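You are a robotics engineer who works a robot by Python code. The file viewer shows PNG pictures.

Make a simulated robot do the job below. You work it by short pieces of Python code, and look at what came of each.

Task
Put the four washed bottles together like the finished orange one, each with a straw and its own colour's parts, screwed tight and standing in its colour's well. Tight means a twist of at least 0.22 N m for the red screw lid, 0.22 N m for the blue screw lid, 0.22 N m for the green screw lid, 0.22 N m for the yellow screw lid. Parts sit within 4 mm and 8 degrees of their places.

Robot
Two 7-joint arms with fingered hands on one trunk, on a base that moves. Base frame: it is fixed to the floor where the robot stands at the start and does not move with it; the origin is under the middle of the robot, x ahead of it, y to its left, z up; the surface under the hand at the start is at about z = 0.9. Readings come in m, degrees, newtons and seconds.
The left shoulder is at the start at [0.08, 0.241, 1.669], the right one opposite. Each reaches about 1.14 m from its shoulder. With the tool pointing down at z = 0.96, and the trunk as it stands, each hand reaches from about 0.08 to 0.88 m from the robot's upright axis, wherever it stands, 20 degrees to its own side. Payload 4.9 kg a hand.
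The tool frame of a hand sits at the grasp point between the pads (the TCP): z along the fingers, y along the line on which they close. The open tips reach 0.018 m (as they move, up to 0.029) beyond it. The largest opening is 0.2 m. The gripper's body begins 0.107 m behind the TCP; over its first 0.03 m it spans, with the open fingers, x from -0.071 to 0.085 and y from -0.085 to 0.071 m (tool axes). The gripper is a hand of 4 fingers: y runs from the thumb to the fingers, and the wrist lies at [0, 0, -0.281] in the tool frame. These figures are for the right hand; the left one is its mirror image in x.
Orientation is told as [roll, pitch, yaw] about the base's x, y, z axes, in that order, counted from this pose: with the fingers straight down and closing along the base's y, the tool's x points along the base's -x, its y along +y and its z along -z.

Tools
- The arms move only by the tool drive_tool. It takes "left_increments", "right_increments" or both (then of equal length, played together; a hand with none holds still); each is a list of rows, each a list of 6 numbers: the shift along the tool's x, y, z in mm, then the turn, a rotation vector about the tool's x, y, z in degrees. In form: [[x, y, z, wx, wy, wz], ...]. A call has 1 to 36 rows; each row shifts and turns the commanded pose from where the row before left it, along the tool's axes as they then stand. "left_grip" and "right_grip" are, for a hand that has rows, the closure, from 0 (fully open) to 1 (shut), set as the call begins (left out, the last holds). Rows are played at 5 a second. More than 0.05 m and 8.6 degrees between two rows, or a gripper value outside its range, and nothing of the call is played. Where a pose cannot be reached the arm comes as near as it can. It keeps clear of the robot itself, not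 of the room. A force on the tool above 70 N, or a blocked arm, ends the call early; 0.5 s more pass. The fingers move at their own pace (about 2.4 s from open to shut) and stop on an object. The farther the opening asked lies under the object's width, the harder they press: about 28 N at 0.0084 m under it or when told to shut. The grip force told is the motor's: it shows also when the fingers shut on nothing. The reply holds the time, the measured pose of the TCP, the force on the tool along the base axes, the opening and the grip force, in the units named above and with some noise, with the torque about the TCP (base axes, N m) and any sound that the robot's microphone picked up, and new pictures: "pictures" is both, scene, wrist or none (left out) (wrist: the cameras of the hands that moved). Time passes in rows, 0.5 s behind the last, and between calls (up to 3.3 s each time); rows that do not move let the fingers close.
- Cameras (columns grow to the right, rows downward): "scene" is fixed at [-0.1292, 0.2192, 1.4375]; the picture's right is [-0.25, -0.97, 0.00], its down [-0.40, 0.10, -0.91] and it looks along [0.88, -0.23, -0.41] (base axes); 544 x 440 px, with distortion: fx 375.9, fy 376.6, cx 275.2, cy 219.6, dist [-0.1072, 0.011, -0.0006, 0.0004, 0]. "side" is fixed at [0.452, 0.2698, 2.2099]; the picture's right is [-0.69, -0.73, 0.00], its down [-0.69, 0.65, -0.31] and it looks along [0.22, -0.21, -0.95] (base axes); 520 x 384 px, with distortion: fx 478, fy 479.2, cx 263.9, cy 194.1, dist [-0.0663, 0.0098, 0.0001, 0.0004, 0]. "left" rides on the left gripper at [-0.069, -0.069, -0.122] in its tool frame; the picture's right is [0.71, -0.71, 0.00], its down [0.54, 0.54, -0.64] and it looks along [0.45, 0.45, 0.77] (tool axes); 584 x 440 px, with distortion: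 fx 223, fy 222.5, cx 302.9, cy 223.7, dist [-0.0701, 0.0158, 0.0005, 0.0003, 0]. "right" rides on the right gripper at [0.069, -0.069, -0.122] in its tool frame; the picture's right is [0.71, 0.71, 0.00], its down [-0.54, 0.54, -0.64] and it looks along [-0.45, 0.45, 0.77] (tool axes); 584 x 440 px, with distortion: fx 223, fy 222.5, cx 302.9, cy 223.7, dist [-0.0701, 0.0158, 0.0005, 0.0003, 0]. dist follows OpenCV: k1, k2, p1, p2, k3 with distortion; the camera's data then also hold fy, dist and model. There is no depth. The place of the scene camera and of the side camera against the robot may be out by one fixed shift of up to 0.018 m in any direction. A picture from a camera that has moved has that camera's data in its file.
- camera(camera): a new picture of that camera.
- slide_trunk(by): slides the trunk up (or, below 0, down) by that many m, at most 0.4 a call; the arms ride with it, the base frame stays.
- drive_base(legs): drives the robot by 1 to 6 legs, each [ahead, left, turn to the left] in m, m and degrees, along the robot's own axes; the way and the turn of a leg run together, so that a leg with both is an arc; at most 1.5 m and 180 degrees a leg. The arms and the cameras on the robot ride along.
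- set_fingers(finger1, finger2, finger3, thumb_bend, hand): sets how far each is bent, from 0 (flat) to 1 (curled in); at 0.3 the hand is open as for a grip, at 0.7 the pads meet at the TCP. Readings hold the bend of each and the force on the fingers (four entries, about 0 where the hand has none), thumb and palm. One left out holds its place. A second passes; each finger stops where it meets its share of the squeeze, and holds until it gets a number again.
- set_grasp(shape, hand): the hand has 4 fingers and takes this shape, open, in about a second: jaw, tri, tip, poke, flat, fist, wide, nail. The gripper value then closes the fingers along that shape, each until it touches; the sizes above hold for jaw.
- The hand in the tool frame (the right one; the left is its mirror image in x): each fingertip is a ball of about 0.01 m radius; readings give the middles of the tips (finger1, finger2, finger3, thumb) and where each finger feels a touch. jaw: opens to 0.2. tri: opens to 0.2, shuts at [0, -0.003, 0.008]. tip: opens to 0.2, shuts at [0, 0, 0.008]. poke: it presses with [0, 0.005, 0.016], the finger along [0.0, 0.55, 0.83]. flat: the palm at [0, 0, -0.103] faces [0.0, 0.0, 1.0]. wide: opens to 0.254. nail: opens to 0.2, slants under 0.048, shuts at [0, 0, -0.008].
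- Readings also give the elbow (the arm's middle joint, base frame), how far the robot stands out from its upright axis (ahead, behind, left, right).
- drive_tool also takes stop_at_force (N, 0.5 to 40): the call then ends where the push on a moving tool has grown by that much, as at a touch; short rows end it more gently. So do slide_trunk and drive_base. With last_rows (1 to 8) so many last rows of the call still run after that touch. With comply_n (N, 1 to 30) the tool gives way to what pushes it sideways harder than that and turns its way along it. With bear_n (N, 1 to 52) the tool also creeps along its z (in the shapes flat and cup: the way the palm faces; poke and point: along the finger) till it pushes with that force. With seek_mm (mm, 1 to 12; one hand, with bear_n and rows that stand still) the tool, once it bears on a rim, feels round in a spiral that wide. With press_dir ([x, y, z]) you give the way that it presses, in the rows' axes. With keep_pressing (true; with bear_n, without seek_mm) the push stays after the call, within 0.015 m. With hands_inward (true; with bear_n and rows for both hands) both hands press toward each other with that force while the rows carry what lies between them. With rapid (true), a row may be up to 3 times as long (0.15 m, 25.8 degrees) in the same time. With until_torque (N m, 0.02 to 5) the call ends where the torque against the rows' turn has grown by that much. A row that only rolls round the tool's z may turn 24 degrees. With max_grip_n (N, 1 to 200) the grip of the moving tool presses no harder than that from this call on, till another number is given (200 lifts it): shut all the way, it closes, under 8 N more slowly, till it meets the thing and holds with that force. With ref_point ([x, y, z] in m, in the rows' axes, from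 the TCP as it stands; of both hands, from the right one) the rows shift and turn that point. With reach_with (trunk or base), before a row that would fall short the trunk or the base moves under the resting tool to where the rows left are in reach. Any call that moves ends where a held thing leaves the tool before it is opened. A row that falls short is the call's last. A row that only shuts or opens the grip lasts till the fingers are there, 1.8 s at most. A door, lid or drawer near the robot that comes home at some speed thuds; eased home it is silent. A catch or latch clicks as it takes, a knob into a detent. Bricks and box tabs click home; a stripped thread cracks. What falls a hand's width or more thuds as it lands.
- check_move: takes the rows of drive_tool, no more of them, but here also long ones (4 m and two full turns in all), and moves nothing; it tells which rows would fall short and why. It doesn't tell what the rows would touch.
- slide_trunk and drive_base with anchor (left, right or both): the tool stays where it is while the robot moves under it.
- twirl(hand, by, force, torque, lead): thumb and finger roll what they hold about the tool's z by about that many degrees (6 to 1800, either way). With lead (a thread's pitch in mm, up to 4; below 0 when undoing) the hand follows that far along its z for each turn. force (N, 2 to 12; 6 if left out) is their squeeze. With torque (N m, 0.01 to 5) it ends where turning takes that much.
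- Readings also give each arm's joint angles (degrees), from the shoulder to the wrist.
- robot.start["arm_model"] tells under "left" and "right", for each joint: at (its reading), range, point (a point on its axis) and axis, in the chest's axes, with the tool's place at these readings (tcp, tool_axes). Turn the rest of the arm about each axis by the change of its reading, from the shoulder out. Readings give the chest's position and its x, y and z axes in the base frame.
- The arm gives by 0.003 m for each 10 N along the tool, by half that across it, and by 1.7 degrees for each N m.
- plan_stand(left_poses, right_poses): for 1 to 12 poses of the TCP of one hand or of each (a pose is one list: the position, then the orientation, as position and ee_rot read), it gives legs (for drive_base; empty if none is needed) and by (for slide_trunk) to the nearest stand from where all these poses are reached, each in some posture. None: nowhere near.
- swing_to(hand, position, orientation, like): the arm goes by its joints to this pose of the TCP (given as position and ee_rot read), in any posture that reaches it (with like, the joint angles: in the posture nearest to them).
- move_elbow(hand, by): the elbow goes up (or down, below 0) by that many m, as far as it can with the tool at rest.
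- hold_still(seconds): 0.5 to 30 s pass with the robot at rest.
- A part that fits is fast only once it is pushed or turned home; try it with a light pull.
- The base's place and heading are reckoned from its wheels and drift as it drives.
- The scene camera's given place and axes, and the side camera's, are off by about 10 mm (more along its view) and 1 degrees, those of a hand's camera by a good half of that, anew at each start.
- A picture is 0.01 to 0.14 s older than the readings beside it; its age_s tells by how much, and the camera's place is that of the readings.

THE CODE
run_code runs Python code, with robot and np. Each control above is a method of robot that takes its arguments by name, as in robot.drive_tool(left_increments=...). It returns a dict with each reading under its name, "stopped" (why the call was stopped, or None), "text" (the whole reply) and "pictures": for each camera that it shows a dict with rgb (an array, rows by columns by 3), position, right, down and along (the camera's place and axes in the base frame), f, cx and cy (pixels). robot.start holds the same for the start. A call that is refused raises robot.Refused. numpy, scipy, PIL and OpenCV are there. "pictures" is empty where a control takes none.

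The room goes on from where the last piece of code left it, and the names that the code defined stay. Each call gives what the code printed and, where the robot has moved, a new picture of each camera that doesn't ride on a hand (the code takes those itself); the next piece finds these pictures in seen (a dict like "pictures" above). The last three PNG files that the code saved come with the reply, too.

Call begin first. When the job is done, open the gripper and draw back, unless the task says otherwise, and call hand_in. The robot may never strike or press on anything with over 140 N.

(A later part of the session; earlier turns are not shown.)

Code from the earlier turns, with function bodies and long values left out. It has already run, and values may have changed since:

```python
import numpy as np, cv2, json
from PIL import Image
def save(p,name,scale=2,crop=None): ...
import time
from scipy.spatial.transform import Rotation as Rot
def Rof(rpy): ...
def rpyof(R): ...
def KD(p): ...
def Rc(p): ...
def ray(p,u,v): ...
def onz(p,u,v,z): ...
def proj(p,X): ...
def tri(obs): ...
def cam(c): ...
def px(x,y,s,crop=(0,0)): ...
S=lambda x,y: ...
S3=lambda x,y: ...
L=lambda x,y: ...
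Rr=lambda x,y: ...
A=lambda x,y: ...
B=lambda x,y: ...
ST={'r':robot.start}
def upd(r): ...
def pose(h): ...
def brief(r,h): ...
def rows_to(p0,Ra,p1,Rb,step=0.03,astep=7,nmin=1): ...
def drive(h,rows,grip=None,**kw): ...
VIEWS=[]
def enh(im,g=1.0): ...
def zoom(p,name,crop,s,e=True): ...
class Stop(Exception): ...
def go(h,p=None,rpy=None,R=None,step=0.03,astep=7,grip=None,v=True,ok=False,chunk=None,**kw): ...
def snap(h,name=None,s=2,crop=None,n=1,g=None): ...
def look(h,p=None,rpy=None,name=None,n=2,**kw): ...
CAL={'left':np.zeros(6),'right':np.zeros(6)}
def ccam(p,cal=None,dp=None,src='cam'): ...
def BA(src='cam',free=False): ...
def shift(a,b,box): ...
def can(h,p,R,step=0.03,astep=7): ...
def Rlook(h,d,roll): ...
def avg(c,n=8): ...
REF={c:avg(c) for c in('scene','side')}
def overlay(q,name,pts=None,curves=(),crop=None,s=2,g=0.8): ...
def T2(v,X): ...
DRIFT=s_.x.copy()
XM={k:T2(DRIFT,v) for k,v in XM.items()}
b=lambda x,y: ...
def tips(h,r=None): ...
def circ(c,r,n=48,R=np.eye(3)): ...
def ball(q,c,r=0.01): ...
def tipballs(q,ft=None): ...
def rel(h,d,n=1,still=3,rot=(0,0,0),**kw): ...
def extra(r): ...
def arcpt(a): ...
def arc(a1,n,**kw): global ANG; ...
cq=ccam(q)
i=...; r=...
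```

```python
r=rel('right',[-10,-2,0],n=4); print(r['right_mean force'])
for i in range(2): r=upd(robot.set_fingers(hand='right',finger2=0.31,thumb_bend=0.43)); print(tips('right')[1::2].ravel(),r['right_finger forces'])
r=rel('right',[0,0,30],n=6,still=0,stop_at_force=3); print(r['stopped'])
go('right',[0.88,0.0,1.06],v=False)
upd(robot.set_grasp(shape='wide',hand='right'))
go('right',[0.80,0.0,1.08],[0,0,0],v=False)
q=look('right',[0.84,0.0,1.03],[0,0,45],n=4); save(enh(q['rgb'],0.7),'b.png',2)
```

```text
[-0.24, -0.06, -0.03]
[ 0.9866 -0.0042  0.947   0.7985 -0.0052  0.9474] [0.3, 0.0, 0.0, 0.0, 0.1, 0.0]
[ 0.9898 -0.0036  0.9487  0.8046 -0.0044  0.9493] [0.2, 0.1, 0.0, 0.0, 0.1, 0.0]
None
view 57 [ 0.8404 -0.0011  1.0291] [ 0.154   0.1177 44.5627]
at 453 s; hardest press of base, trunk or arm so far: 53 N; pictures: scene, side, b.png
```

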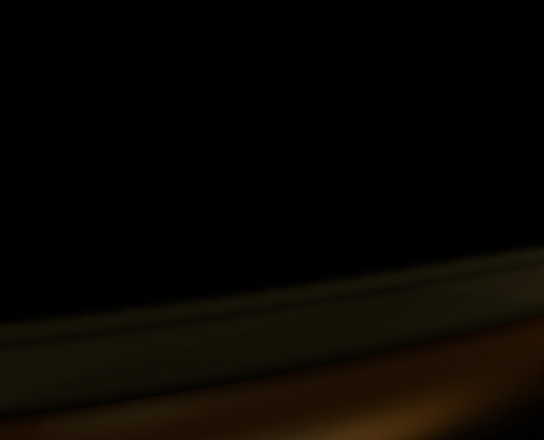

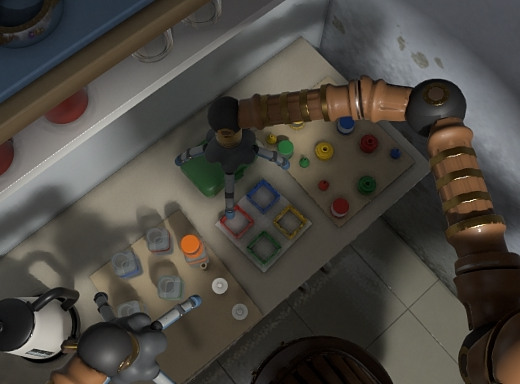

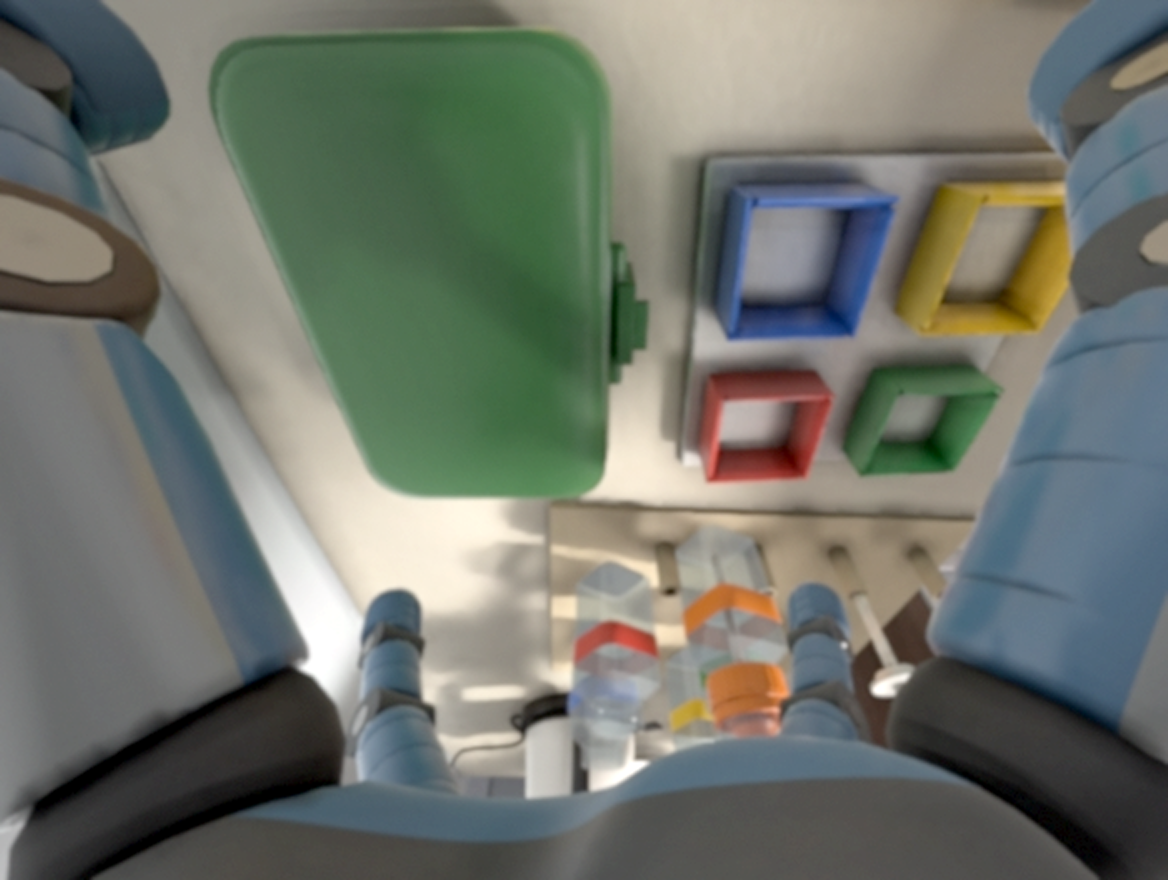

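```python
go('right',[0.62,-0.25,1.14],[0,0,0],v=False)
def rect(q,x0,x1,y0,y1,z,res):
    cq=ccam(q) if 'h' in q else q
    xs=np.arange(x1,x0,-res);ys=np.arange(y1,y0,-res)
    Y,X=np.meshgrid(ys,xs);Pn=np.c_[X.ravel(),Y.ravel(),np.full(X.size,z)]
    c=(Pn-cq['position'])@Rc(cq);zz=c[:,2];a=c[:,0]/np.maximum(zz,1e-3);b=c[:,1]/np.maximum(zz,1e-3);r2=a*a+b*b
    k=cq['dist'];f=1+k[0]*r2+k[1]*r2*r2
    u=(a*f+2*k[2]*a*b+k[3]*(r2+2*a*a))*cq['f']+cq['cx'];v=(b*f+k[2]*(r2+2*b*b)+2*k[3]*a*b)*cq['fy']+cq['cy']
    bad=(zz<0.01)|(r2>4);u[bad]=-10;v[bad]=-10
    return cv2.remap(q['rgb'],u.reshape(X.shape).astype(np.float32),v.reshape(X.shape).astype(np.float32),cv2.INTER_CUBIC)
def sheet(ims,nc):
    h=max(i.shape[0] for i in ims);w=max(i.shape[1] for i in ims);nr=-(-len(ims)//nc)
    S_=np.zeros((nr*h,nc*w,3),np.uint8)
    for k,i in enumerate(ims): S_[(k//nc)*h:(k//nc)*h+i.shape[0],(k%nc)*w:(k%nc)*w+i.shape[1]]=i
    return S_
for nm,ids in (('a.png',(7,8,16,17)),('b.png',(14,15,34,30))):
    Image.fromarray(sheet([enh(rect(VIEWS[i],-1.6,1.1,-0.6,1.55,0,0.004),0.8) for i in ids],2)).save(nm)
```

```text
at 458 s; hardest press of base, trunk or arm so far: 53 N; pictures: scene, side, a.png, b.png
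```

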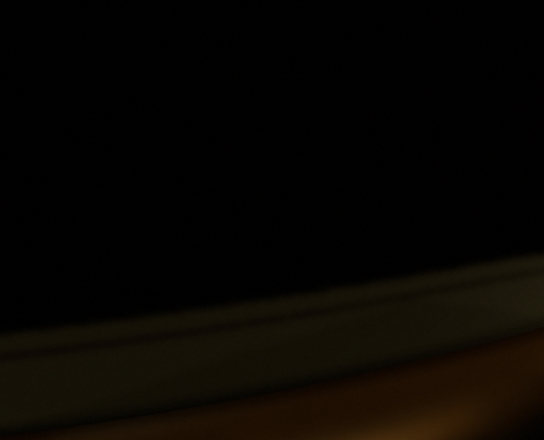

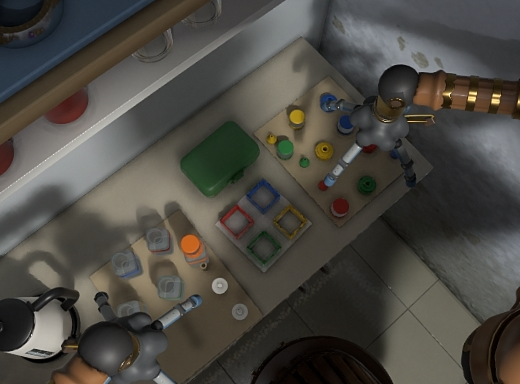

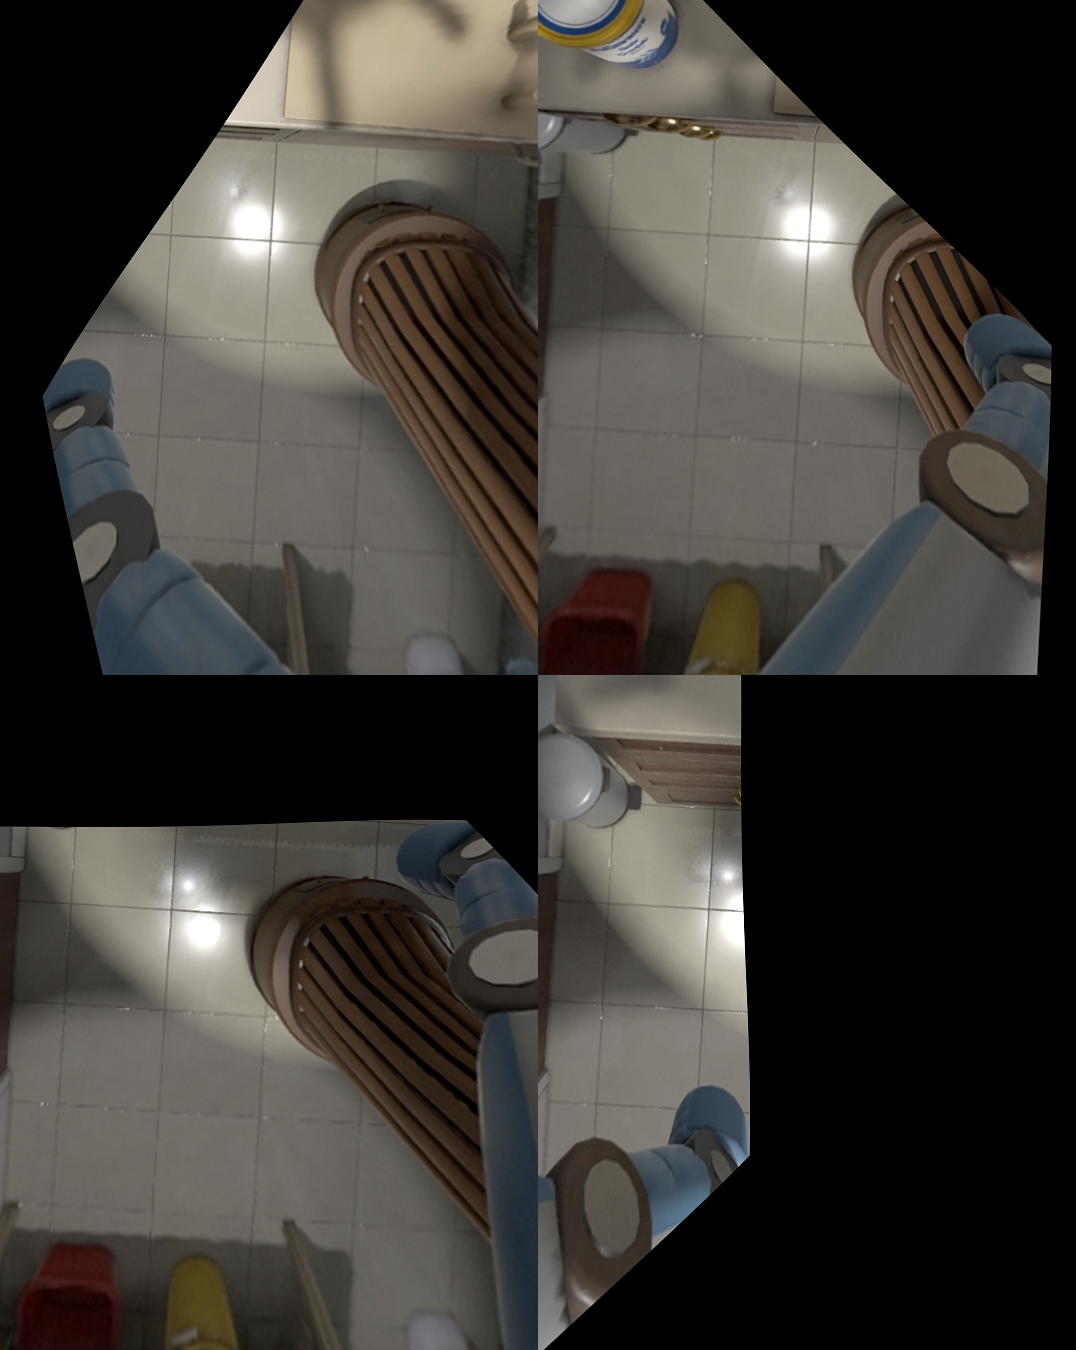

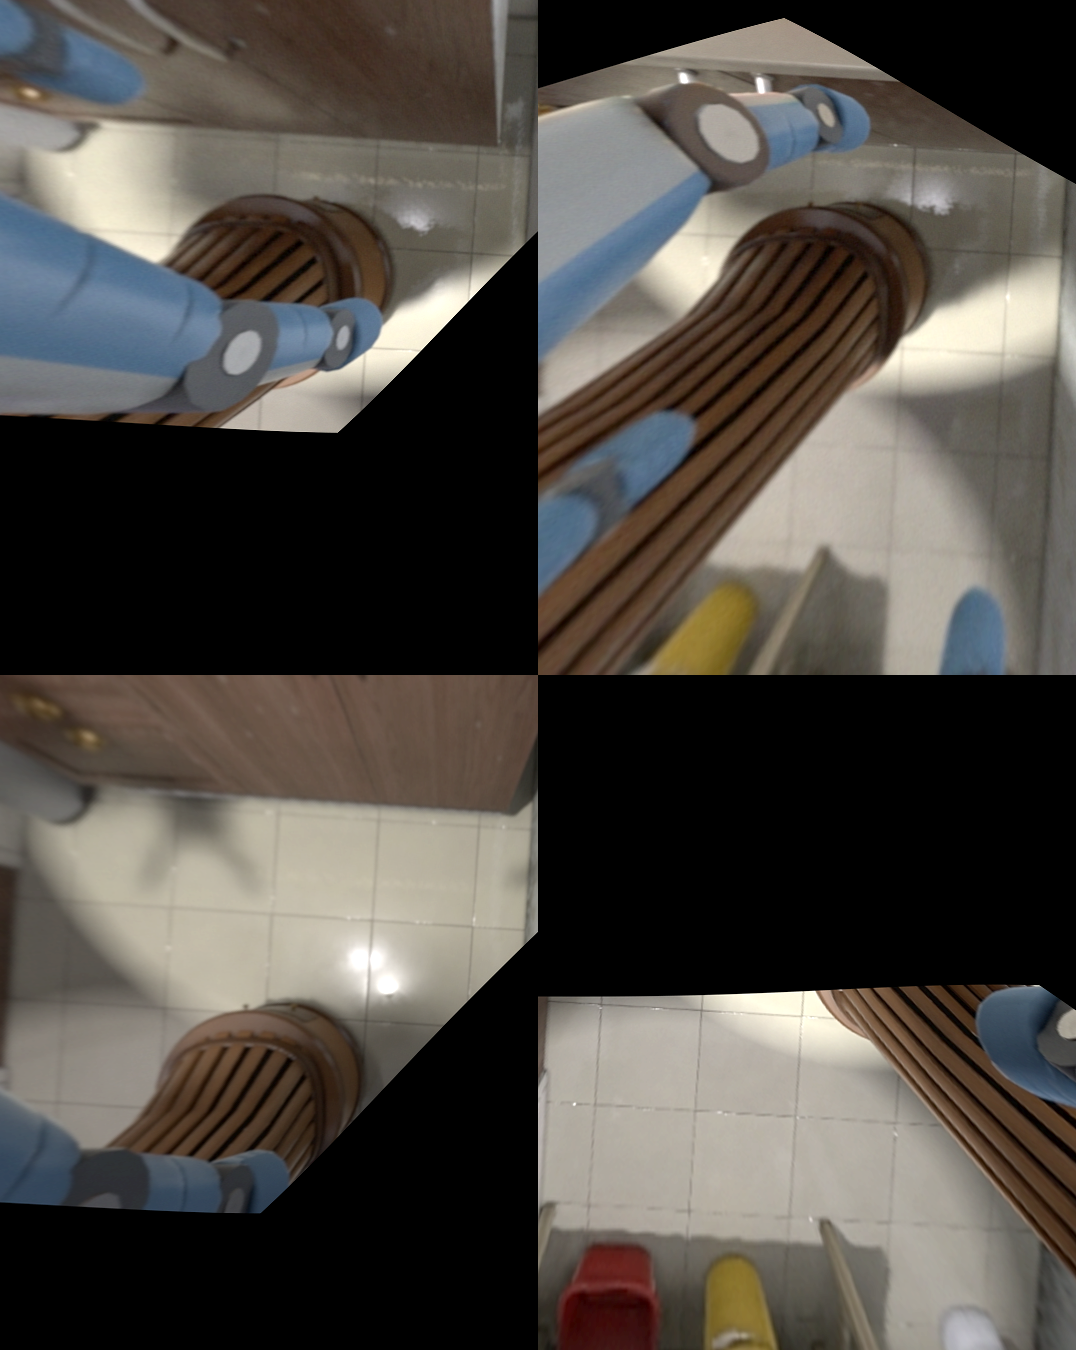

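```python
c9=ccam(VIEWS[9]);c34=ccam(VIEWS[34]);c14=ccam(VIEWS[14]);c13=ccam(VIEWS[13])
print(tri([(c9,*px(578,357,2)),(c34,*px(696,668,2)),(c14,*px(881,719,2))]))
print(tri([(c9,*px(582,310,2)),(c34,*px(687,618,2)),(c14,*px(857,657,2))]))
zoom(VIEWS[9],'a.png',(190,40,380,280),4)
zoom(REF['scene'],'b.png',(0,330,360,440),3)
```

```text
(array([0.5446, 0.7488, 0.7888]), [0.0083, 0.0099, 0.0066])
(array([0.5415, 0.7448, 0.6515]), [0.0091, 0.0109, 0.004])
at 458 s; hardest press of base, trunk or arm so far: 53 N; pictures: a.png, b.png
```

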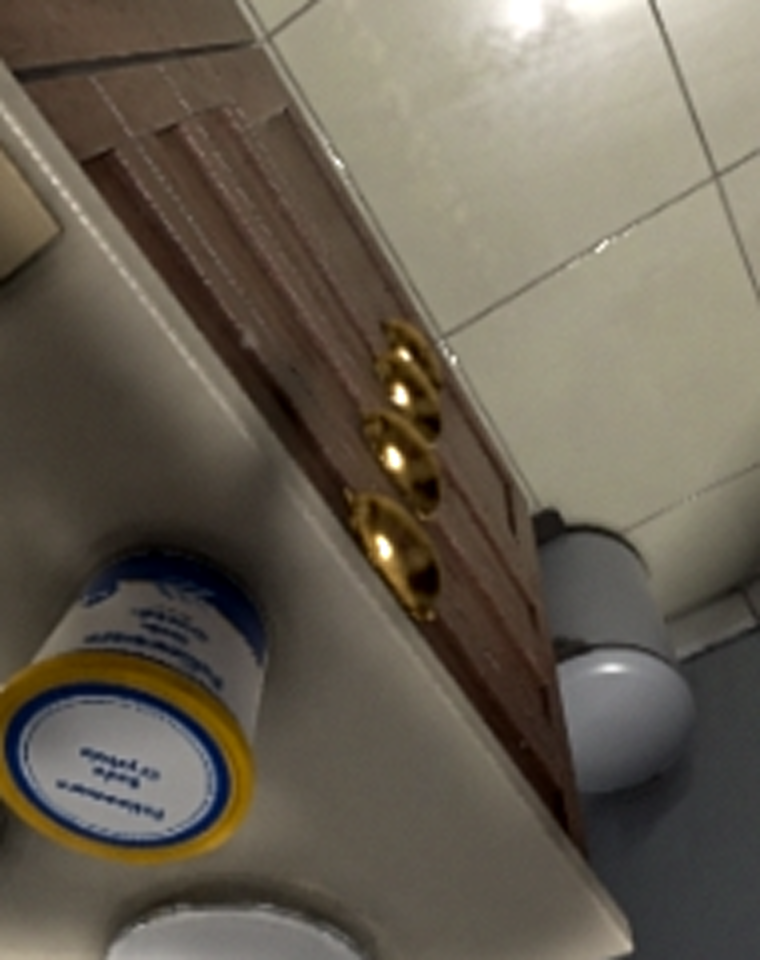

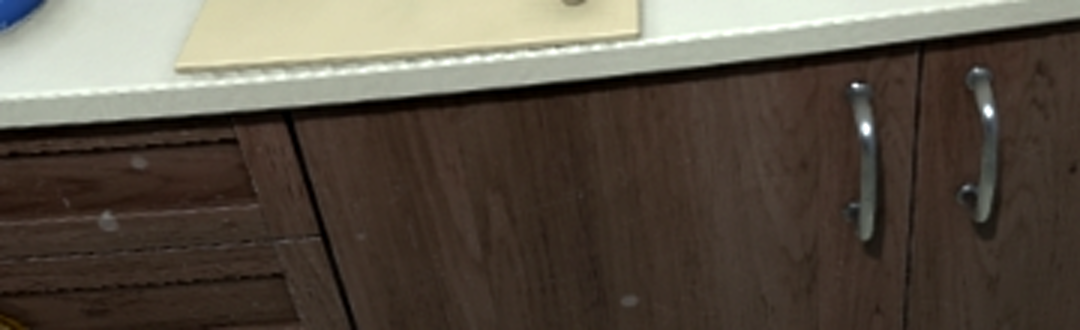

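```python
upd(robot.set_grasp(shape='jaw',hand='right'))
ims=[]
for g in (0.5,0.65,0.8,0.9):
    r=drive('right',[[0]*6]*8,grip=g,max_grip_n=200); r=upd(robot.hold_still(seconds=1)); print(g,r['right_opening'],r['right_fingertips'],r['right_bend'])
    q=snap('right'); q['ft']=r['right_fingertips']; ims.append(enh(q['rgb'],0.7))
Image.fromarray(sheet(ims,2)).save('a.png')
drive('right',[[0]*6]*8,grip=0.0)
q=look('left',[0.76,0.36,1.13],[0,0,135],n=3); save(enh(q['rgb'],0.8),'b.png',2)
q=look('left',[0.80,0.36,1.13],[0,0,45],n=3); save(enh(q['rgb'],0.8),'c.png',2)
```

```text
0.5 0.0996 [[0.0594, 0.0, 0.0088], [0.0006, 0.0598, 0.0076], [-0.0593, -0.0004, 0.0075], [-0.0002, -0.0609, 0.0076]] [0.5, 0.5, 0.5, 0.5]
view 58 [ 0.6191 -0.2505  1.1376] [ 0.3918 -0.0455  0.0564]
0.65 0.0699 [[0.0436, -0.0004, 0.0083], [-0.0004, 0.0445, 0.0081], [-0.0437, -0.0002, 0.0084], [0.0001, -0.0453, 0.0075]] [0.56, 0.56, 0.56, 0.56]
view 59 [ 0.6191 -0.2505  1.1376] [ 0.3902 -0.0418  0.0577]
0.8 0.0395 [[0.0304, -0.0008, 0.008], [-0.0001, 0.0292, 0.008], [-0.0301, 0.0, 0.0087], [0.0, -0.0286, 0.0081]] [0.62, 0.62, 0.62, 0.62]
view 60 [ 0.6191 -0.2505  1.1376] [ 0.3842 -0.046   0.0566]
0.9 0.0198 [[0.0189, 0.0001, 0.0077], [-0.001, 0.0184, 0.0081], [-0.0199, 0.0001, 0.0077], [-0.001, -0.0208, 0.0085]] [0.66, 0.66, 0.66, 0.66]
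view 61 [ 0.6191 -0.2505  1.1376] [ 0.3842 -0.0438  0.0579]
view 62 [0.7579 0.3637 1.1299] [ -0.1645   0.0701 135.0314]
view 63 [0.8014 0.3596 1.1311] [ 0.0819  0.301  45.0538]
at 486 s; hardest press of base, trunk or arm so far: 53 N; pictures: scene, side, a.png, b.png, c.png
```

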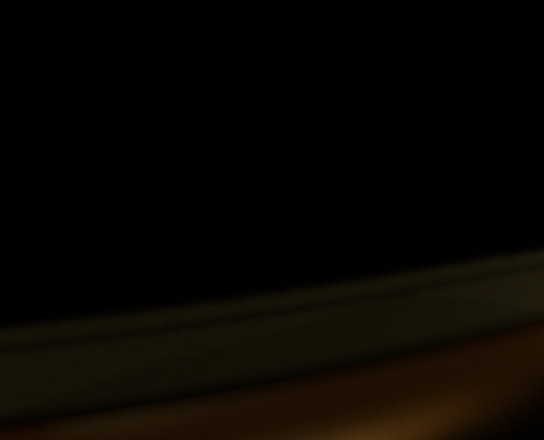

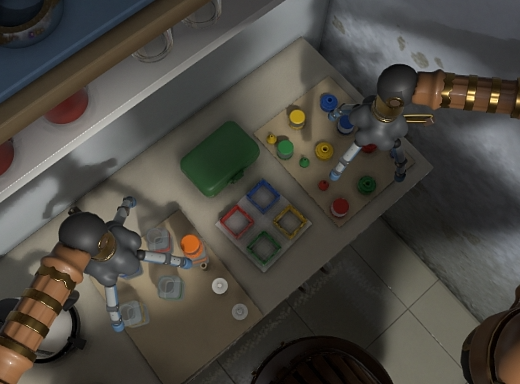

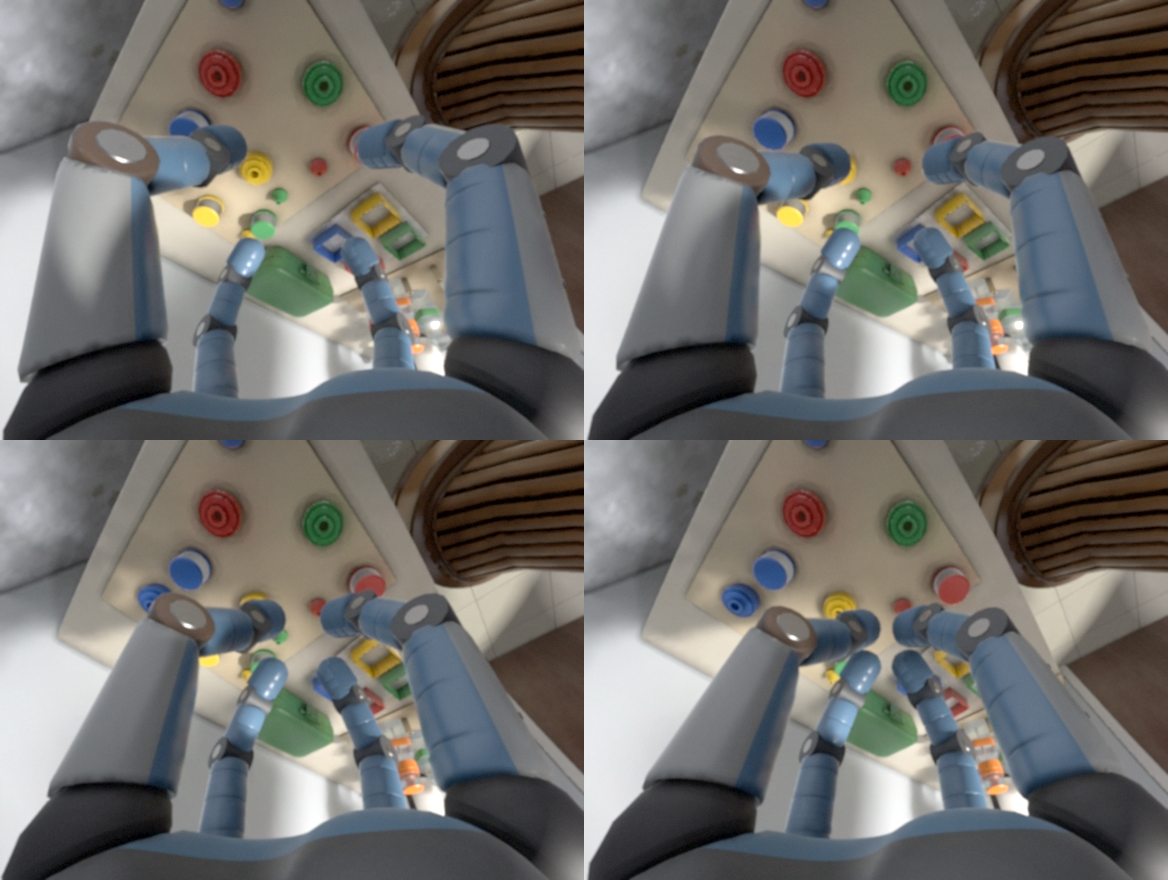

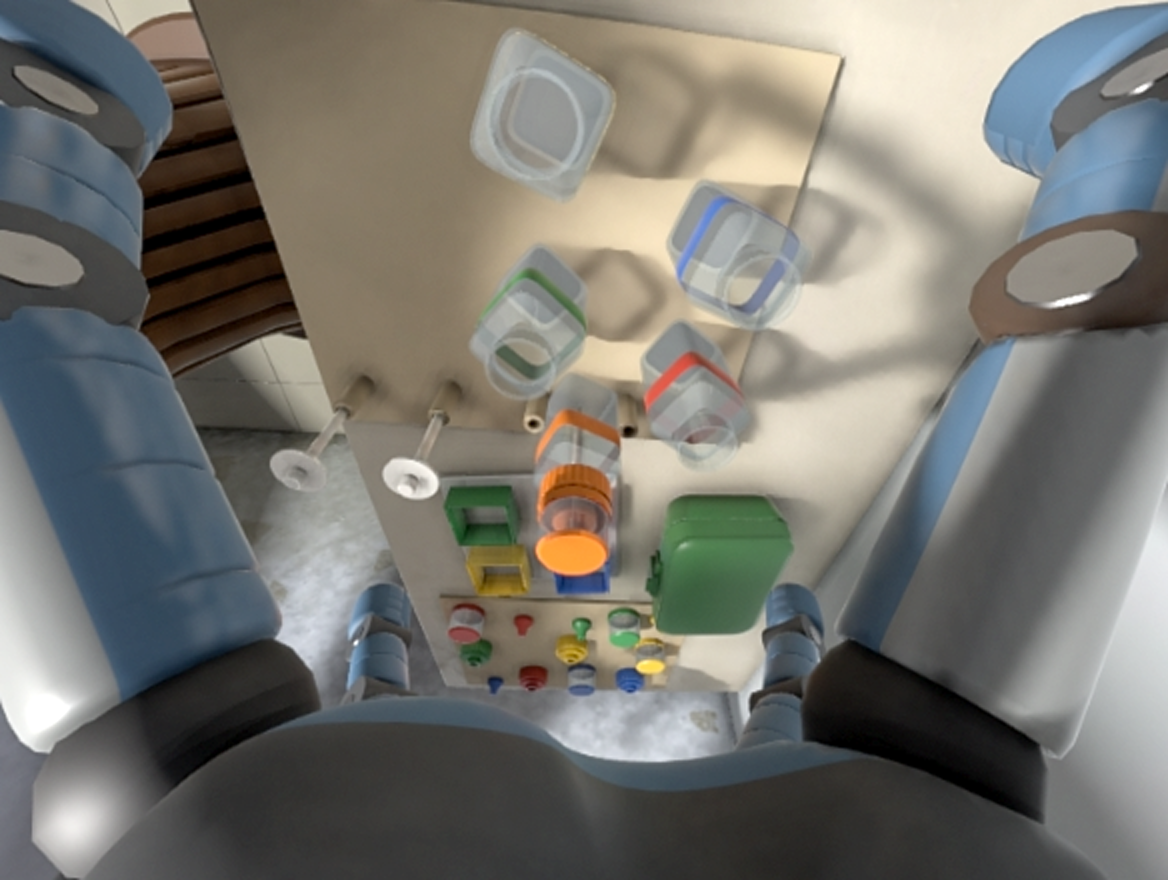

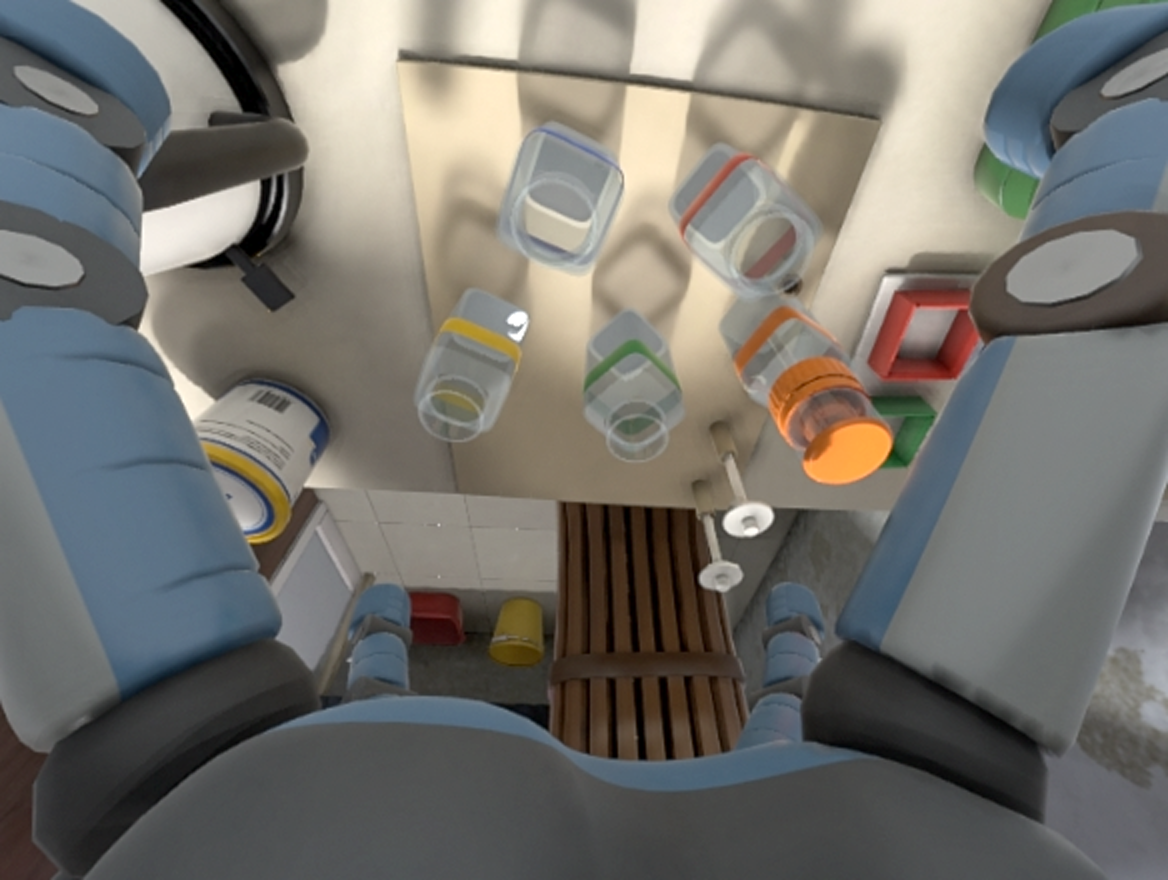

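```python
def T(*obs,s=2): return tri([(ccam(VIEWS[i]),*px(x,y,s)) for i,x,y in obs])
NECK={}
for k,a,b in (('y',(536,123),(450,414)),('b',(760,288),(553,215)),('g',(522,364),(638,435)),('r',(707,440),(778,250))):
    X,e=T((62,*a),(63,*b));NECK[k]=X;print(k,X,e)
print('s1',T((62,298,470),(63,720,575)),'s2',T((62,411,478),(63,748,518)),'nub2',T((62,407,490),(63,752,530)),'or',T((62,571,553),(63,847,451)))
# finger profile
for i,(k1,k2) in zip((58,59,60,61),(((472,149),(403,131)),((1037-584,160),(962-584,147)),((417,616-440),(358,604-440)),((980-584,629-440),(925-584,617-440)))):
    q=VIEWS[i];cq=ccam(q);out=[]
    for k,w in ((k1,0.011),(k2,0.009)):
        o,d=ray(cq,*k);o=q['R'].T@(o-q['tcp']);d=q['R'].T@d;out.append(o+d*(-w-o[1])/d[1])
    print(q['ft'][0],out)
def rsq(c,w,yaw,z,rc=0.008,n=10):
    pts=[]
    for k in range(4):
        a=k*np.pi/2;Rk=np.array([[np.cos(a),-np.sin(a)],[np.sin(a),np.cos(a)]])
        seg=[[w/2,t] for t in np.linspace(-w/2+rc,w/2-rc,n)]+[[w/2-rc+rc*np.cos(t),w/2-rc+rc*np.sin(t)] for t in np.linspace(0,np.pi/2,5)[1:-1]]
        pts+=list(np.array(seg)@Rk.T)
    a=np.radians(yaw);pts=np.array(pts)@np.array([[np.cos(a),np.sin(a)],[-np.sin(a),np.cos(a)]])+np.array(c[:2])
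    return np.c_[pts,np.full(len(pts),z)]
ims=[]
for i in (62,63):
    for z in (0.905,0.975): ims.append(enh(rect(VIEWS[i],0.66,0.92,0.18,0.50,z,0.0005),0.9))
Image.fromarray(sheet(ims,2)).save('a.png')
```

```text
y [0.7352 0.4485 1.0271] [0.0008, 0.0008]
b [0.8482 0.3773 1.0199] [0.0001, 0.0001]
g [0.717  0.3301 1.0236] [0.0019, 0.0019]
r [0.8356 0.2665 1.0174] [0.0036, 0.0036]
s1 (array([0.5413, 0.24  , 1.0165]), [0.0004, 0.0004]) s2 (array([0.6248, 0.2331, 1.0176]), [0.0007, 0.0007]) nub2 (array([0.6261, 0.2337, 1.0308]), [0.0009, 0.0009]) or (array([0.7447, 0.2187, 1.0729]), [0.0002, 0.0002])
[0.0594, 0.0, 0.0088] [array([ 0.0842, -0.011 , -0.0522]), array([ 0.0753, -0.009 , -0.0113])]
[0.0436, -0.0004, 0.0083] [array([ 0.0784, -0.011 , -0.0514]), array([ 0.0622, -0.009 , -0.008 ])]
[0.0304, -0.0008, 0.008] [array([ 0.0671, -0.011 , -0.0476]), array([ 0.0494, -0.009 , -0.0087])]
[0.0189, 0.0001, 0.0077] [array([ 0.0587, -0.011 , -0.0468]), array([ 0.038, -0.009, -0.008])]
at 486 s; hardest press of base, trunk or arm so far: 53 N; pictures: a.png
```

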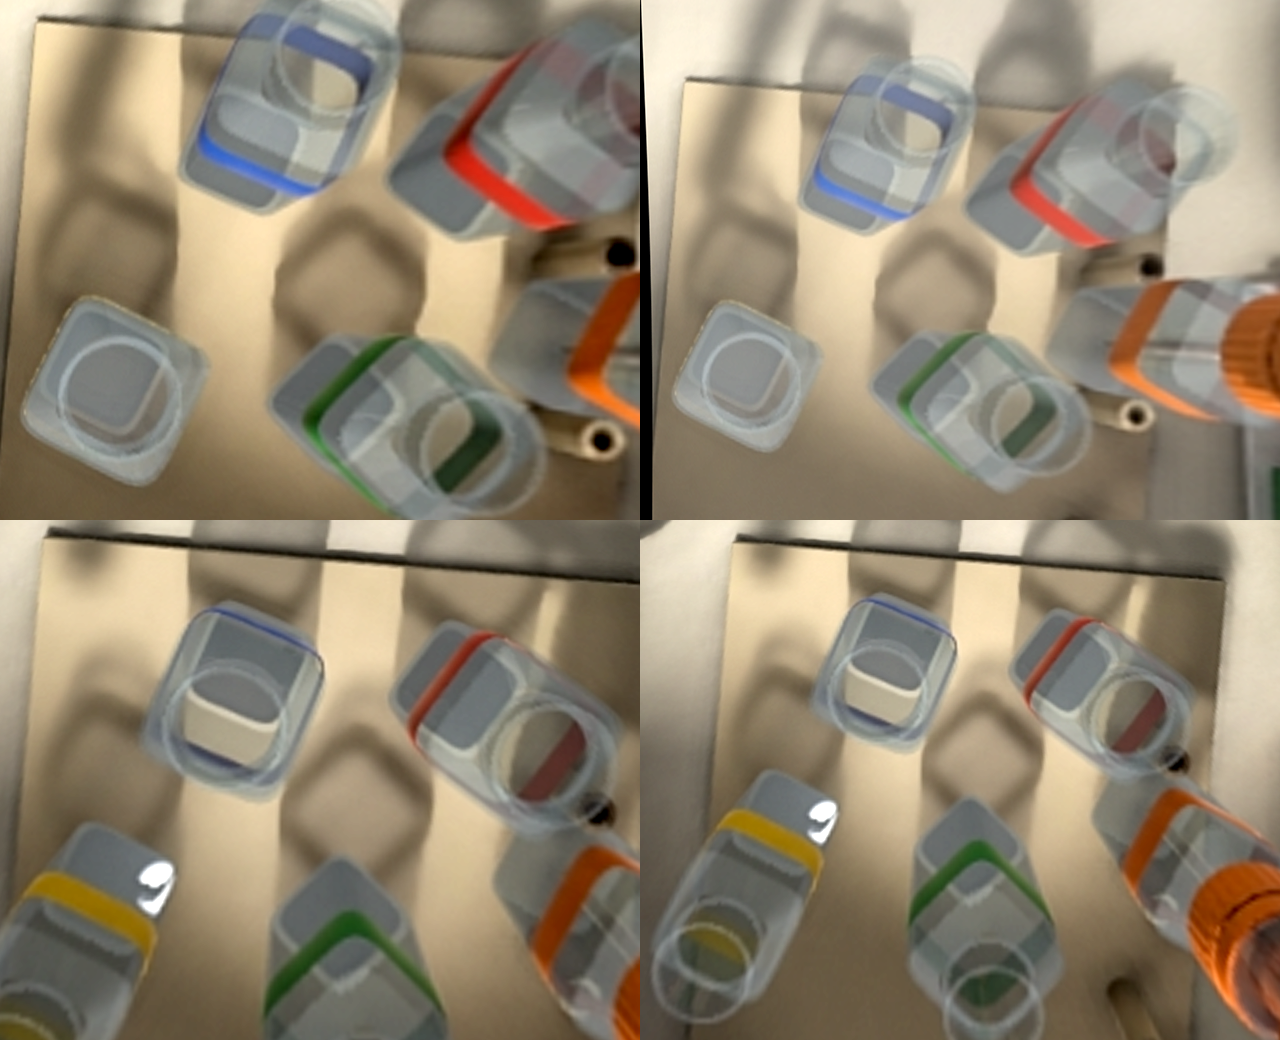

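```python
look('left',[0.70,0.30,1.13],[0,0,-40],n=3)
look('left',[0.66,0.20,1.12],[0,0,50],n=3)
look('left',[0.62,0.22,1.12],[0,0,140],n=3)
from scipy.ndimage import map_coordinates, gaussian_filter
def feat(q,kind):
    key='f_'+kind
    if key not in q:
        im=q['rgb'].astype(np.float32)+3; S_=im.sum(2); r_,g_,b_=[im[...,k]/S_ for k in range(3)]
        f={'r':r_-g_,'o':r_-b_,'y':(r_+g_)/2-b_,'g':g_-r_,'b':b_-r_,'w':b_-r_,'l':np.log(S_)*0.3,'d':-np.log(S_)*0.3}[kind]
        q[key]=gaussian_filter(f,0.6)
    return q[key]
def sil(cq,c,r,t,ang):
    # silhouette points of a flat cylinder (top at c[2], thickness t)
    d=np.c_[np.cos(ang),np.sin(ang)];P_=np.c_[c[0]+r*d[:,0],c[1]+r*d[:,1],np.full(len(ang),c[2])]
    near=((cq['position'][:2]-P_[:,:2])*d).sum(1)>0
    P_[near,2]-=t; return P_
def edges(q,cq,P_,Pout,kind,w=4,thr=0.012):
    u=proj(cq,P_);tn=np.roll(u,-1,0)-np.roll(u,1,0);n=np.c_[tn[:,1],-tn[:,0]];n/=np.linalg.norm(n,axis=1)[:,None]+1e-9
    n*=np.sign(((proj(cq,Pout)-u)*n).sum(1))[:,None]
    ts=np.arange(-w,w+.01,.25);f=feat(q,kind)
    pts=u[:,None]+ts[None,:,None]*n[:,None]
    v=map_coordinates(f,[pts[...,1],pts[...,0]],order=3,mode='nearest',prefilter=True)
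    g=-(v[:,4:]-v[:,:-4]);tt=ts[2:-2];j=g.argmax(1);gm=g.max(1)
    ok=(gm>thr)&(j>0)&(j<len(tt)-1)&(u[:,0]>3)&(u[:,1]>3)&(u[:,0]<f.shape[1]-4)&(u[:,1]<f.shape[0]-4)
    # half-way crossing near the steepest point
    jj=np.clip(j,1,len(tt)-2);ar=np.arange(len(u));a,b,c=g[ar,jj-1],g[ar,jj],g[ar,jj+1]
    off=tt[jj]+.25*0.5*(a-c)/np.minimum(a-2*b+c,-1e-9)
    return u+off[:,None]*n,n,ok,gm
CIRC={'rc':('r',.0228,.002),'gc':('g',.0228,.002),'bc':('b',.0228,.002),'yc':('y',.0228,.002),'oc':('o',.0228,.002),'s1':('w',.018,.002),'s2':('w',.018,.002)}
XM['oc']=np.array([0.7455,0.221,1.074]);XM['s1']=np.array([.5425,.242,1.018]);XM['s2']=np.array([.626,.235,1.018])
ANGS=np.linspace(0,2*np.pi,40,endpoint=False)
def crop_ov(q,cq,curves,c,half=34,s=4,extra_=None):
    u=proj(cq,c)[0];x0,y0=int(u[0])-half,int(u[1])-half
    im=cv2.getRectSubPix(q['rgb'],(2*half+1,2*half+1),(float(x0+half),float(y0+half)));im=cv2.resize(enh(im,0.8),None,fx=s,fy=s,interpolation=cv2.INTER_CUBIC)
    for col,pp in [((255,0,255),proj(cq,C)) for C in curves]+([((0,255,255),extra_)] if extra_ is not None else []):
        for p_ in (pp-[x0,y0]+.5)*s-.5:
            if np.abs(p_).max()<2000: cv2.circle(im,(int(p_[0]*16),int(p_[1]*16)),16,col,-1,cv2.LINE_AA,4)
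    return im
USE=[i for i in range(20,len(VIEWS)) if i not in (30,31,32,33,34,59,60,61)]
def inv2(v,X):
    c,s_=np.cos(v[2]),np.sin(v[2]);X=np.array(X,float);Y=X.copy();a=X[...,0]-0.7-v[0];b=X[...,1]-v[1]
    Y[...,0]=0.7+c*a+s_*b;Y[...,1]=-s_*a+c*b;return Y
MEAS=[];ims=[]
for i in USE:
    q=VIEWS[i];cq=ccam(q)
    for k,(kind,r_,t_) in CIRC.items():
        c=XM[k] if i>=35 else inv2(DRIFT,XM[k])
        d=c-cq['position'];L_=np.linalg.norm(d)
        if d@cq['along']<0.5*L_ or L_>0.42: continue
        E,n,ok,gm=edges(q,cq,sil(cq,c,r_,t_,ANGS),sil(cq,c,r_+.002,t_,ANGS),kind,w=6,thr=0.02 if kind!='w' else 0.008)
        if ok.sum()>=32:
            MEAS.append((i,k));im=crop_ov(q,cq,[sil(cq,c,r_,t_,ANGS)],c,30,2,E[ok]);cv2.putText(im,'%d %s'%(i,k),(2,12),0,.45,(255,255,255),1);ims.append(im)
print(len(ims));Image.fromarray(sheet(ims,10)).save('a.png')
```

```text
view 64 [0.6991 0.3006 1.129 ] [  0.1029  -0.222  -40.0351]
view 65 [0.6603 0.2012 1.1215] [ 0.3159  0.2553 49.6683]
view 66 [0.6182 0.2218 1.1186] [ -0.2963  -0.087  139.7257]
34
at 498 s; hardest press of base, trunk or arm so far: 53 N; pictures: scene, side, a.png
```

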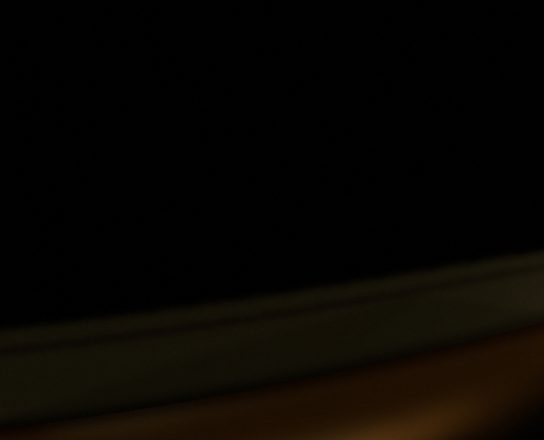

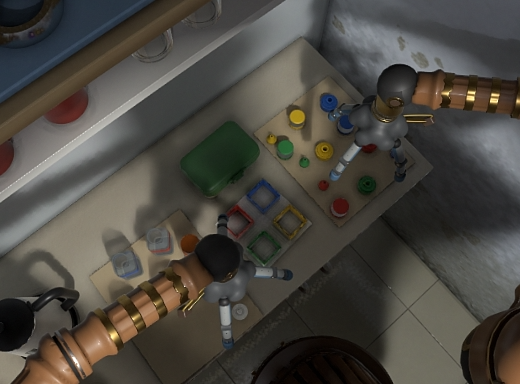

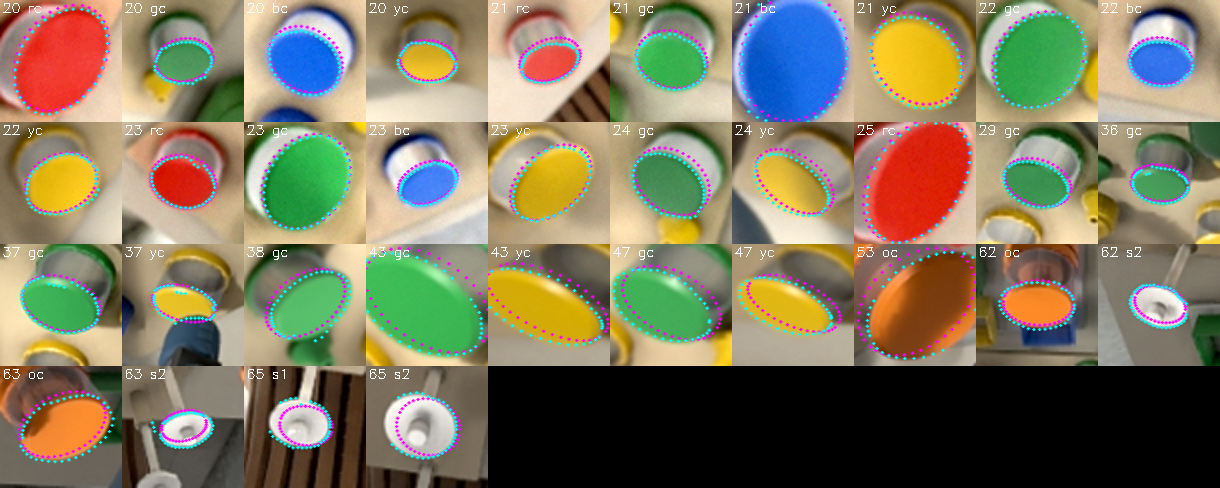

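```python
for p in VIEWS[20:]:
    if 'rd' in p and 'avg' not in p:
        t,R=p['rd']; p['tcp']=(p['tcp']+t)/2; p['R']=Rot.from_matrix([p['R'],R]).mean().as_matrix(); p['avg']=1
_snap=snap
def look(h,p=None,rpy=None,name=None,n=2,**kw):
    if p is not None or rpy is not None: go(h,p,rpy,v=False)
    upd(robot.hold_still(seconds=1.0))
    q=snap(h,name,n=n,**kw); q['rd']=pose(h); t,R=q['rd']
    q['tcp']=(q['tcp']+t)/2; q['R']=Rot.from_matrix([q['R'],R]).mean().as_matrix(); q['avg']=1; q['ft']=ST['r'][h+'_fingertips']; return q
def fproj(cq,X):
    c=(np.atleast_2d(X)-cq['position'])@np.array([cq['right'],cq['down'],cq['along']]).T;a=c[:,0]/c[:,2];b=c[:,1]/c[:,2];r2=a*a+b*b;k=cq['dist'];f=1+k[0]*r2+k[1]*r2*r2
    return np.c_[(a*f+2*k[2]*a*b+k[3]*(r2+2*a*a))*cq['f']+cq['cx'],(b*f+k[2]*(r2+2*b*b)+2*k[3]*a*b)*cq['fy']+cq['cy']]
proj=lambda p,X:fproj(p,np.array(X,float))
G={k:np.r_[XM[k]] for k in CIRC}; G['capr']=np.array([.0222]);G['sr']=np.array([.020])
for k in 'rgby': G['W'+k]=np.mean([XM[k+str(j)] for j in (1,3,4)][:2],0)[:2]
G['Wz']=np.array([.9355]);G['Ww']=np.array([.068]);G['Wa']=np.array([0.035]);G['D']=DRIFT.copy();G['cl']=CAL['left'].copy();G['cr']=CAL['right'].copy()
G['cr'][2]=0.002
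SL={i:np.zeros(6) for i in USE}
def wedge(G,k,e,grow=0):
    a=G['Wa'][0]+e*np.pi/2;n=np.array([np.cos(a),np.sin(a)]);t=np.array([-n[1],n[0]]);w=G['Ww'][0]/2
    P_=G['W'+k]+n*(w+grow)+np.linspace(-.024,.024,9)[:,None]*t
    return np.c_[P_,np.full(9,G['Wz'][0])],n
def model(G,i,cq,item,grow=0):
    f=(lambda X:X) if i>=35 else (lambda X:inv2(G['D'],X))
    if item[0]=='W': return f(wedge(G,item[1],int(item[2]),grow)[0])
    return sil(cq,f(G[item]),(G['sr'][0] if item[0]=='s' else G['capr'][0])+grow,0.0015,ANGS)
def vcam(G,i,sl): return ccam(VIEWS[i],G['cl'] if VIEWS[i]['h']=='left' else G['cr'],sl)
def measure(G,w):
    M={}
    for i in USE:
        q=VIEWS[i];cq=vcam(G,i,SL[i]);L_=[]
        for item in list(CIRC)+['W%s%d'%(k,e) for k in 'rgby' for e in range(4)]:
            if i in (41,42,43,44,45,46,47,48,49,50,51,52,54,55,56,58): continue
            P_=model(G,i,cq,item);d=P_.mean(0)-cq['position'];D_=np.linalg.norm(d)
            if d@cq['along']<0.62*D_ or D_>0.42: continue
            if item[0]=='W':
                n=wedge(G,item[1],int(item[2]))[1]
                if (d[:2]@n)/D_<0.12: continue
                kind=item[1];thr=.025;need=8
            else: kind=CIRC[item][0];thr=.02 if kind!='w' else .006;need=30
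            E,n,ok,gm=edges(q,cq,P_,model(G,i,cq,item,.002),kind,w=w,thr=thr)
            if item[0]=='W': ok[[0,-1]]=False;need=6
            if ok.sum()>=need: L_.append((item,E,n,ok))
        if L_: M[i]=L_
    return M
from scipy.sparse import lil_matrix
def solve(G,M):
    keys=list(G);sz=[len(G[k]) for k in keys];ids=list(M);ng=sum(sz)
    def unpack(x): return dict(zip(keys,np.split(x[:ng],np.cumsum(sz)[:-1]))),dict(zip(ids,x[ng:].reshape(-1,6)))
    x0=np.concatenate([G[k] for k in keys]+[SL[i] for i in ids])
    def rv(g,i,sl):
        cq=vcam(g,i,sl);return np.concatenate([((proj(cq,model(g,i,cq,it))-E)*n).sum(1)[ok]*(0.5 if it[0]!='W' else .7) for it,E,n,ok in M[i]])
    def res(x):
        g,s=unpack(x);out=[np.r_[np.tanh(rv(g,i,s[i])/0.6)*0.6+0.1*rv(g,i,s[i]),s[i][:3]/.0007*.3,s[i][3:]/np.radians(.12)*.3] for i in ids]
        out.append(np.r_[g['cl'],g['cr']]/np.tile([.004]*3+[.012]*3,2)*.3);out.append([(g['Wz'][0]-.9355)/.0003]);out.append((x[:ng]-x0[:ng])*2)
        return np.concatenate(out)
    lens=[len(rv(G,i,SL[i]))+6 for i in ids];Sp=lil_matrix((sum(lens)+13+ng,len(x0)),dtype=int);Sp[:,:ng]=1;o=0
    for j,l in enumerate(lens): Sp[o:o+l,ng+6*j:ng+6*j+6]=1;o+=l
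    from scipy.optimize._numdiff import approx_derivative
    x=x0.copy()
    for it in range(4):
        r0=res(x);J=approx_derivative(res,x,method='2-point',abs_step=1e-6,f0=r0,sparsity=Sp).toarray();x=x-np.linalg.solve(J.T@J+np.eye(len(x))*10,J.T@r0)
    g,s=unpack(x);SL.update(s);print('median |e|',np.median(np.abs(np.concatenate([rv(g,i,s[i]) for i in ids])))*2)
    return g
t0_=time.time()
for w in (5,3):
    M=measure(G,w);G=solve(G,M)
print(time.time()-t0_)
for k,v in G.items(): print(k,v)
for i in M: print(i,VIEWS[i]['h'][0],len(M[i]),np.round(SL[i][:3]*1000,1),np.round(np.degrees(SL[i][3:]),2))
```

```text
median |e| 0.33360106415845503
median |e| 0.30171167132828774
10.606034755706787
rc [ 0.5701 -0.1561  0.9425]
gc [ 0.8032 -0.169   0.9425]
bc [ 0.7347 -0.359   0.943 ]
yc [ 0.8485 -0.2643  0.9425]
oc [0.7478 0.2238 1.0802]
s1 [0.5518 0.2449 1.0269]
s2 [0.6301 0.2376 1.0251]
capr [0.0222]
sr [0.0202]
Wr [0.7408 0.0813]
Wg [0.6367 0.0782]
Wb [ 0.7438 -0.0227]
Wy [ 0.6388 -0.0253]
Wz [0.9355]
Ww [0.0677]
Wa [0.0257]
D [ 0.0114 -0.0038 -0.0004]
cl [ 0.0044 -0.0039  0.0002  0.0033  0.0098 -0.0116]
cr [-0.0023  0.0021  0.0054 -0.0153  0.0007  0.0034]
20 r 6 [-0.1  1.3 -0.3] [-0.3   0.07 -0.04]
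21 r 5 [ 0.2 -0.6 -0.6] [0.18 0.01 0.18]
22 r 3 [-0.5 -0.8 -0.4] [-0.04  0.01 -0.03]
23 r 7 [-0.5  0.   1. ] [ 0.01 -0.04  0.05]
24 r 10 [-1.2  0.3 -0.2] [ 0.29 -0.06 -0.06]
25 r 10 [0.8 0.1 0.6] [-0.03  0.06  0.1 ]
26 l 8 [ 0.4 -0.3  1.1] [-0.04 -0.15 -0.06]
27 l 8 [ 1.1 -0.4  0.6] [ 0.02 -0.07  0.08]
28 l 8 [-0.2  0.2 -1. ] [-0.01 -0.06  0.06]
29 l 6 [ 0.1  0.1 -0.2] [ 0.11 -0.06 -0.08]
35 l 8 [0.7 0.  0.4] [-0.03 -0.11  0.1 ]
36 l 8 [0.3 0.  0.5] [-0.05 -0.01 -0.03]
37 l 6 [-0.9 -1.2 -1.3] [-0.32 -0.12  0.19]
38 r 5 [2.  0.1 0.6] [-0.15 -0.2  -0.23]
39 r 7 [-0.5  1.3 -0.3] [ 0.02 -0.05  0.02]
40 r 4 [ 0.2 -0.3 -0.7] [ 0.   -0.   -0.01]
53 l 8 [-0.8 -0.2 -0.2] [ 0.01 -0.03 -0.11]
57 r 7 [-0.4  0.8  0.2] [0.07 0.02 0.03]
62 l 2 [ 0.3 -0.7  0.3] [ 0.07  0.01 -0.  ]
63 l 2 [-1.3 -0.5 -1.1] [ 0.13 -0.05 -0.05]
64 l 1 [-0.5  0.3  0. ] [-0.   -0.01 -0.04]
65 l 8 [0.5 0.6 0.7] [-0.14  0.07 -0.08]
66 l 5 [ 0.7 -0.   0.2] [0.22 0.01 0.04]
at 498 s; hardest press of base, trunk or arm so far: 53 N; pictures: none, as the robot has not moved
```

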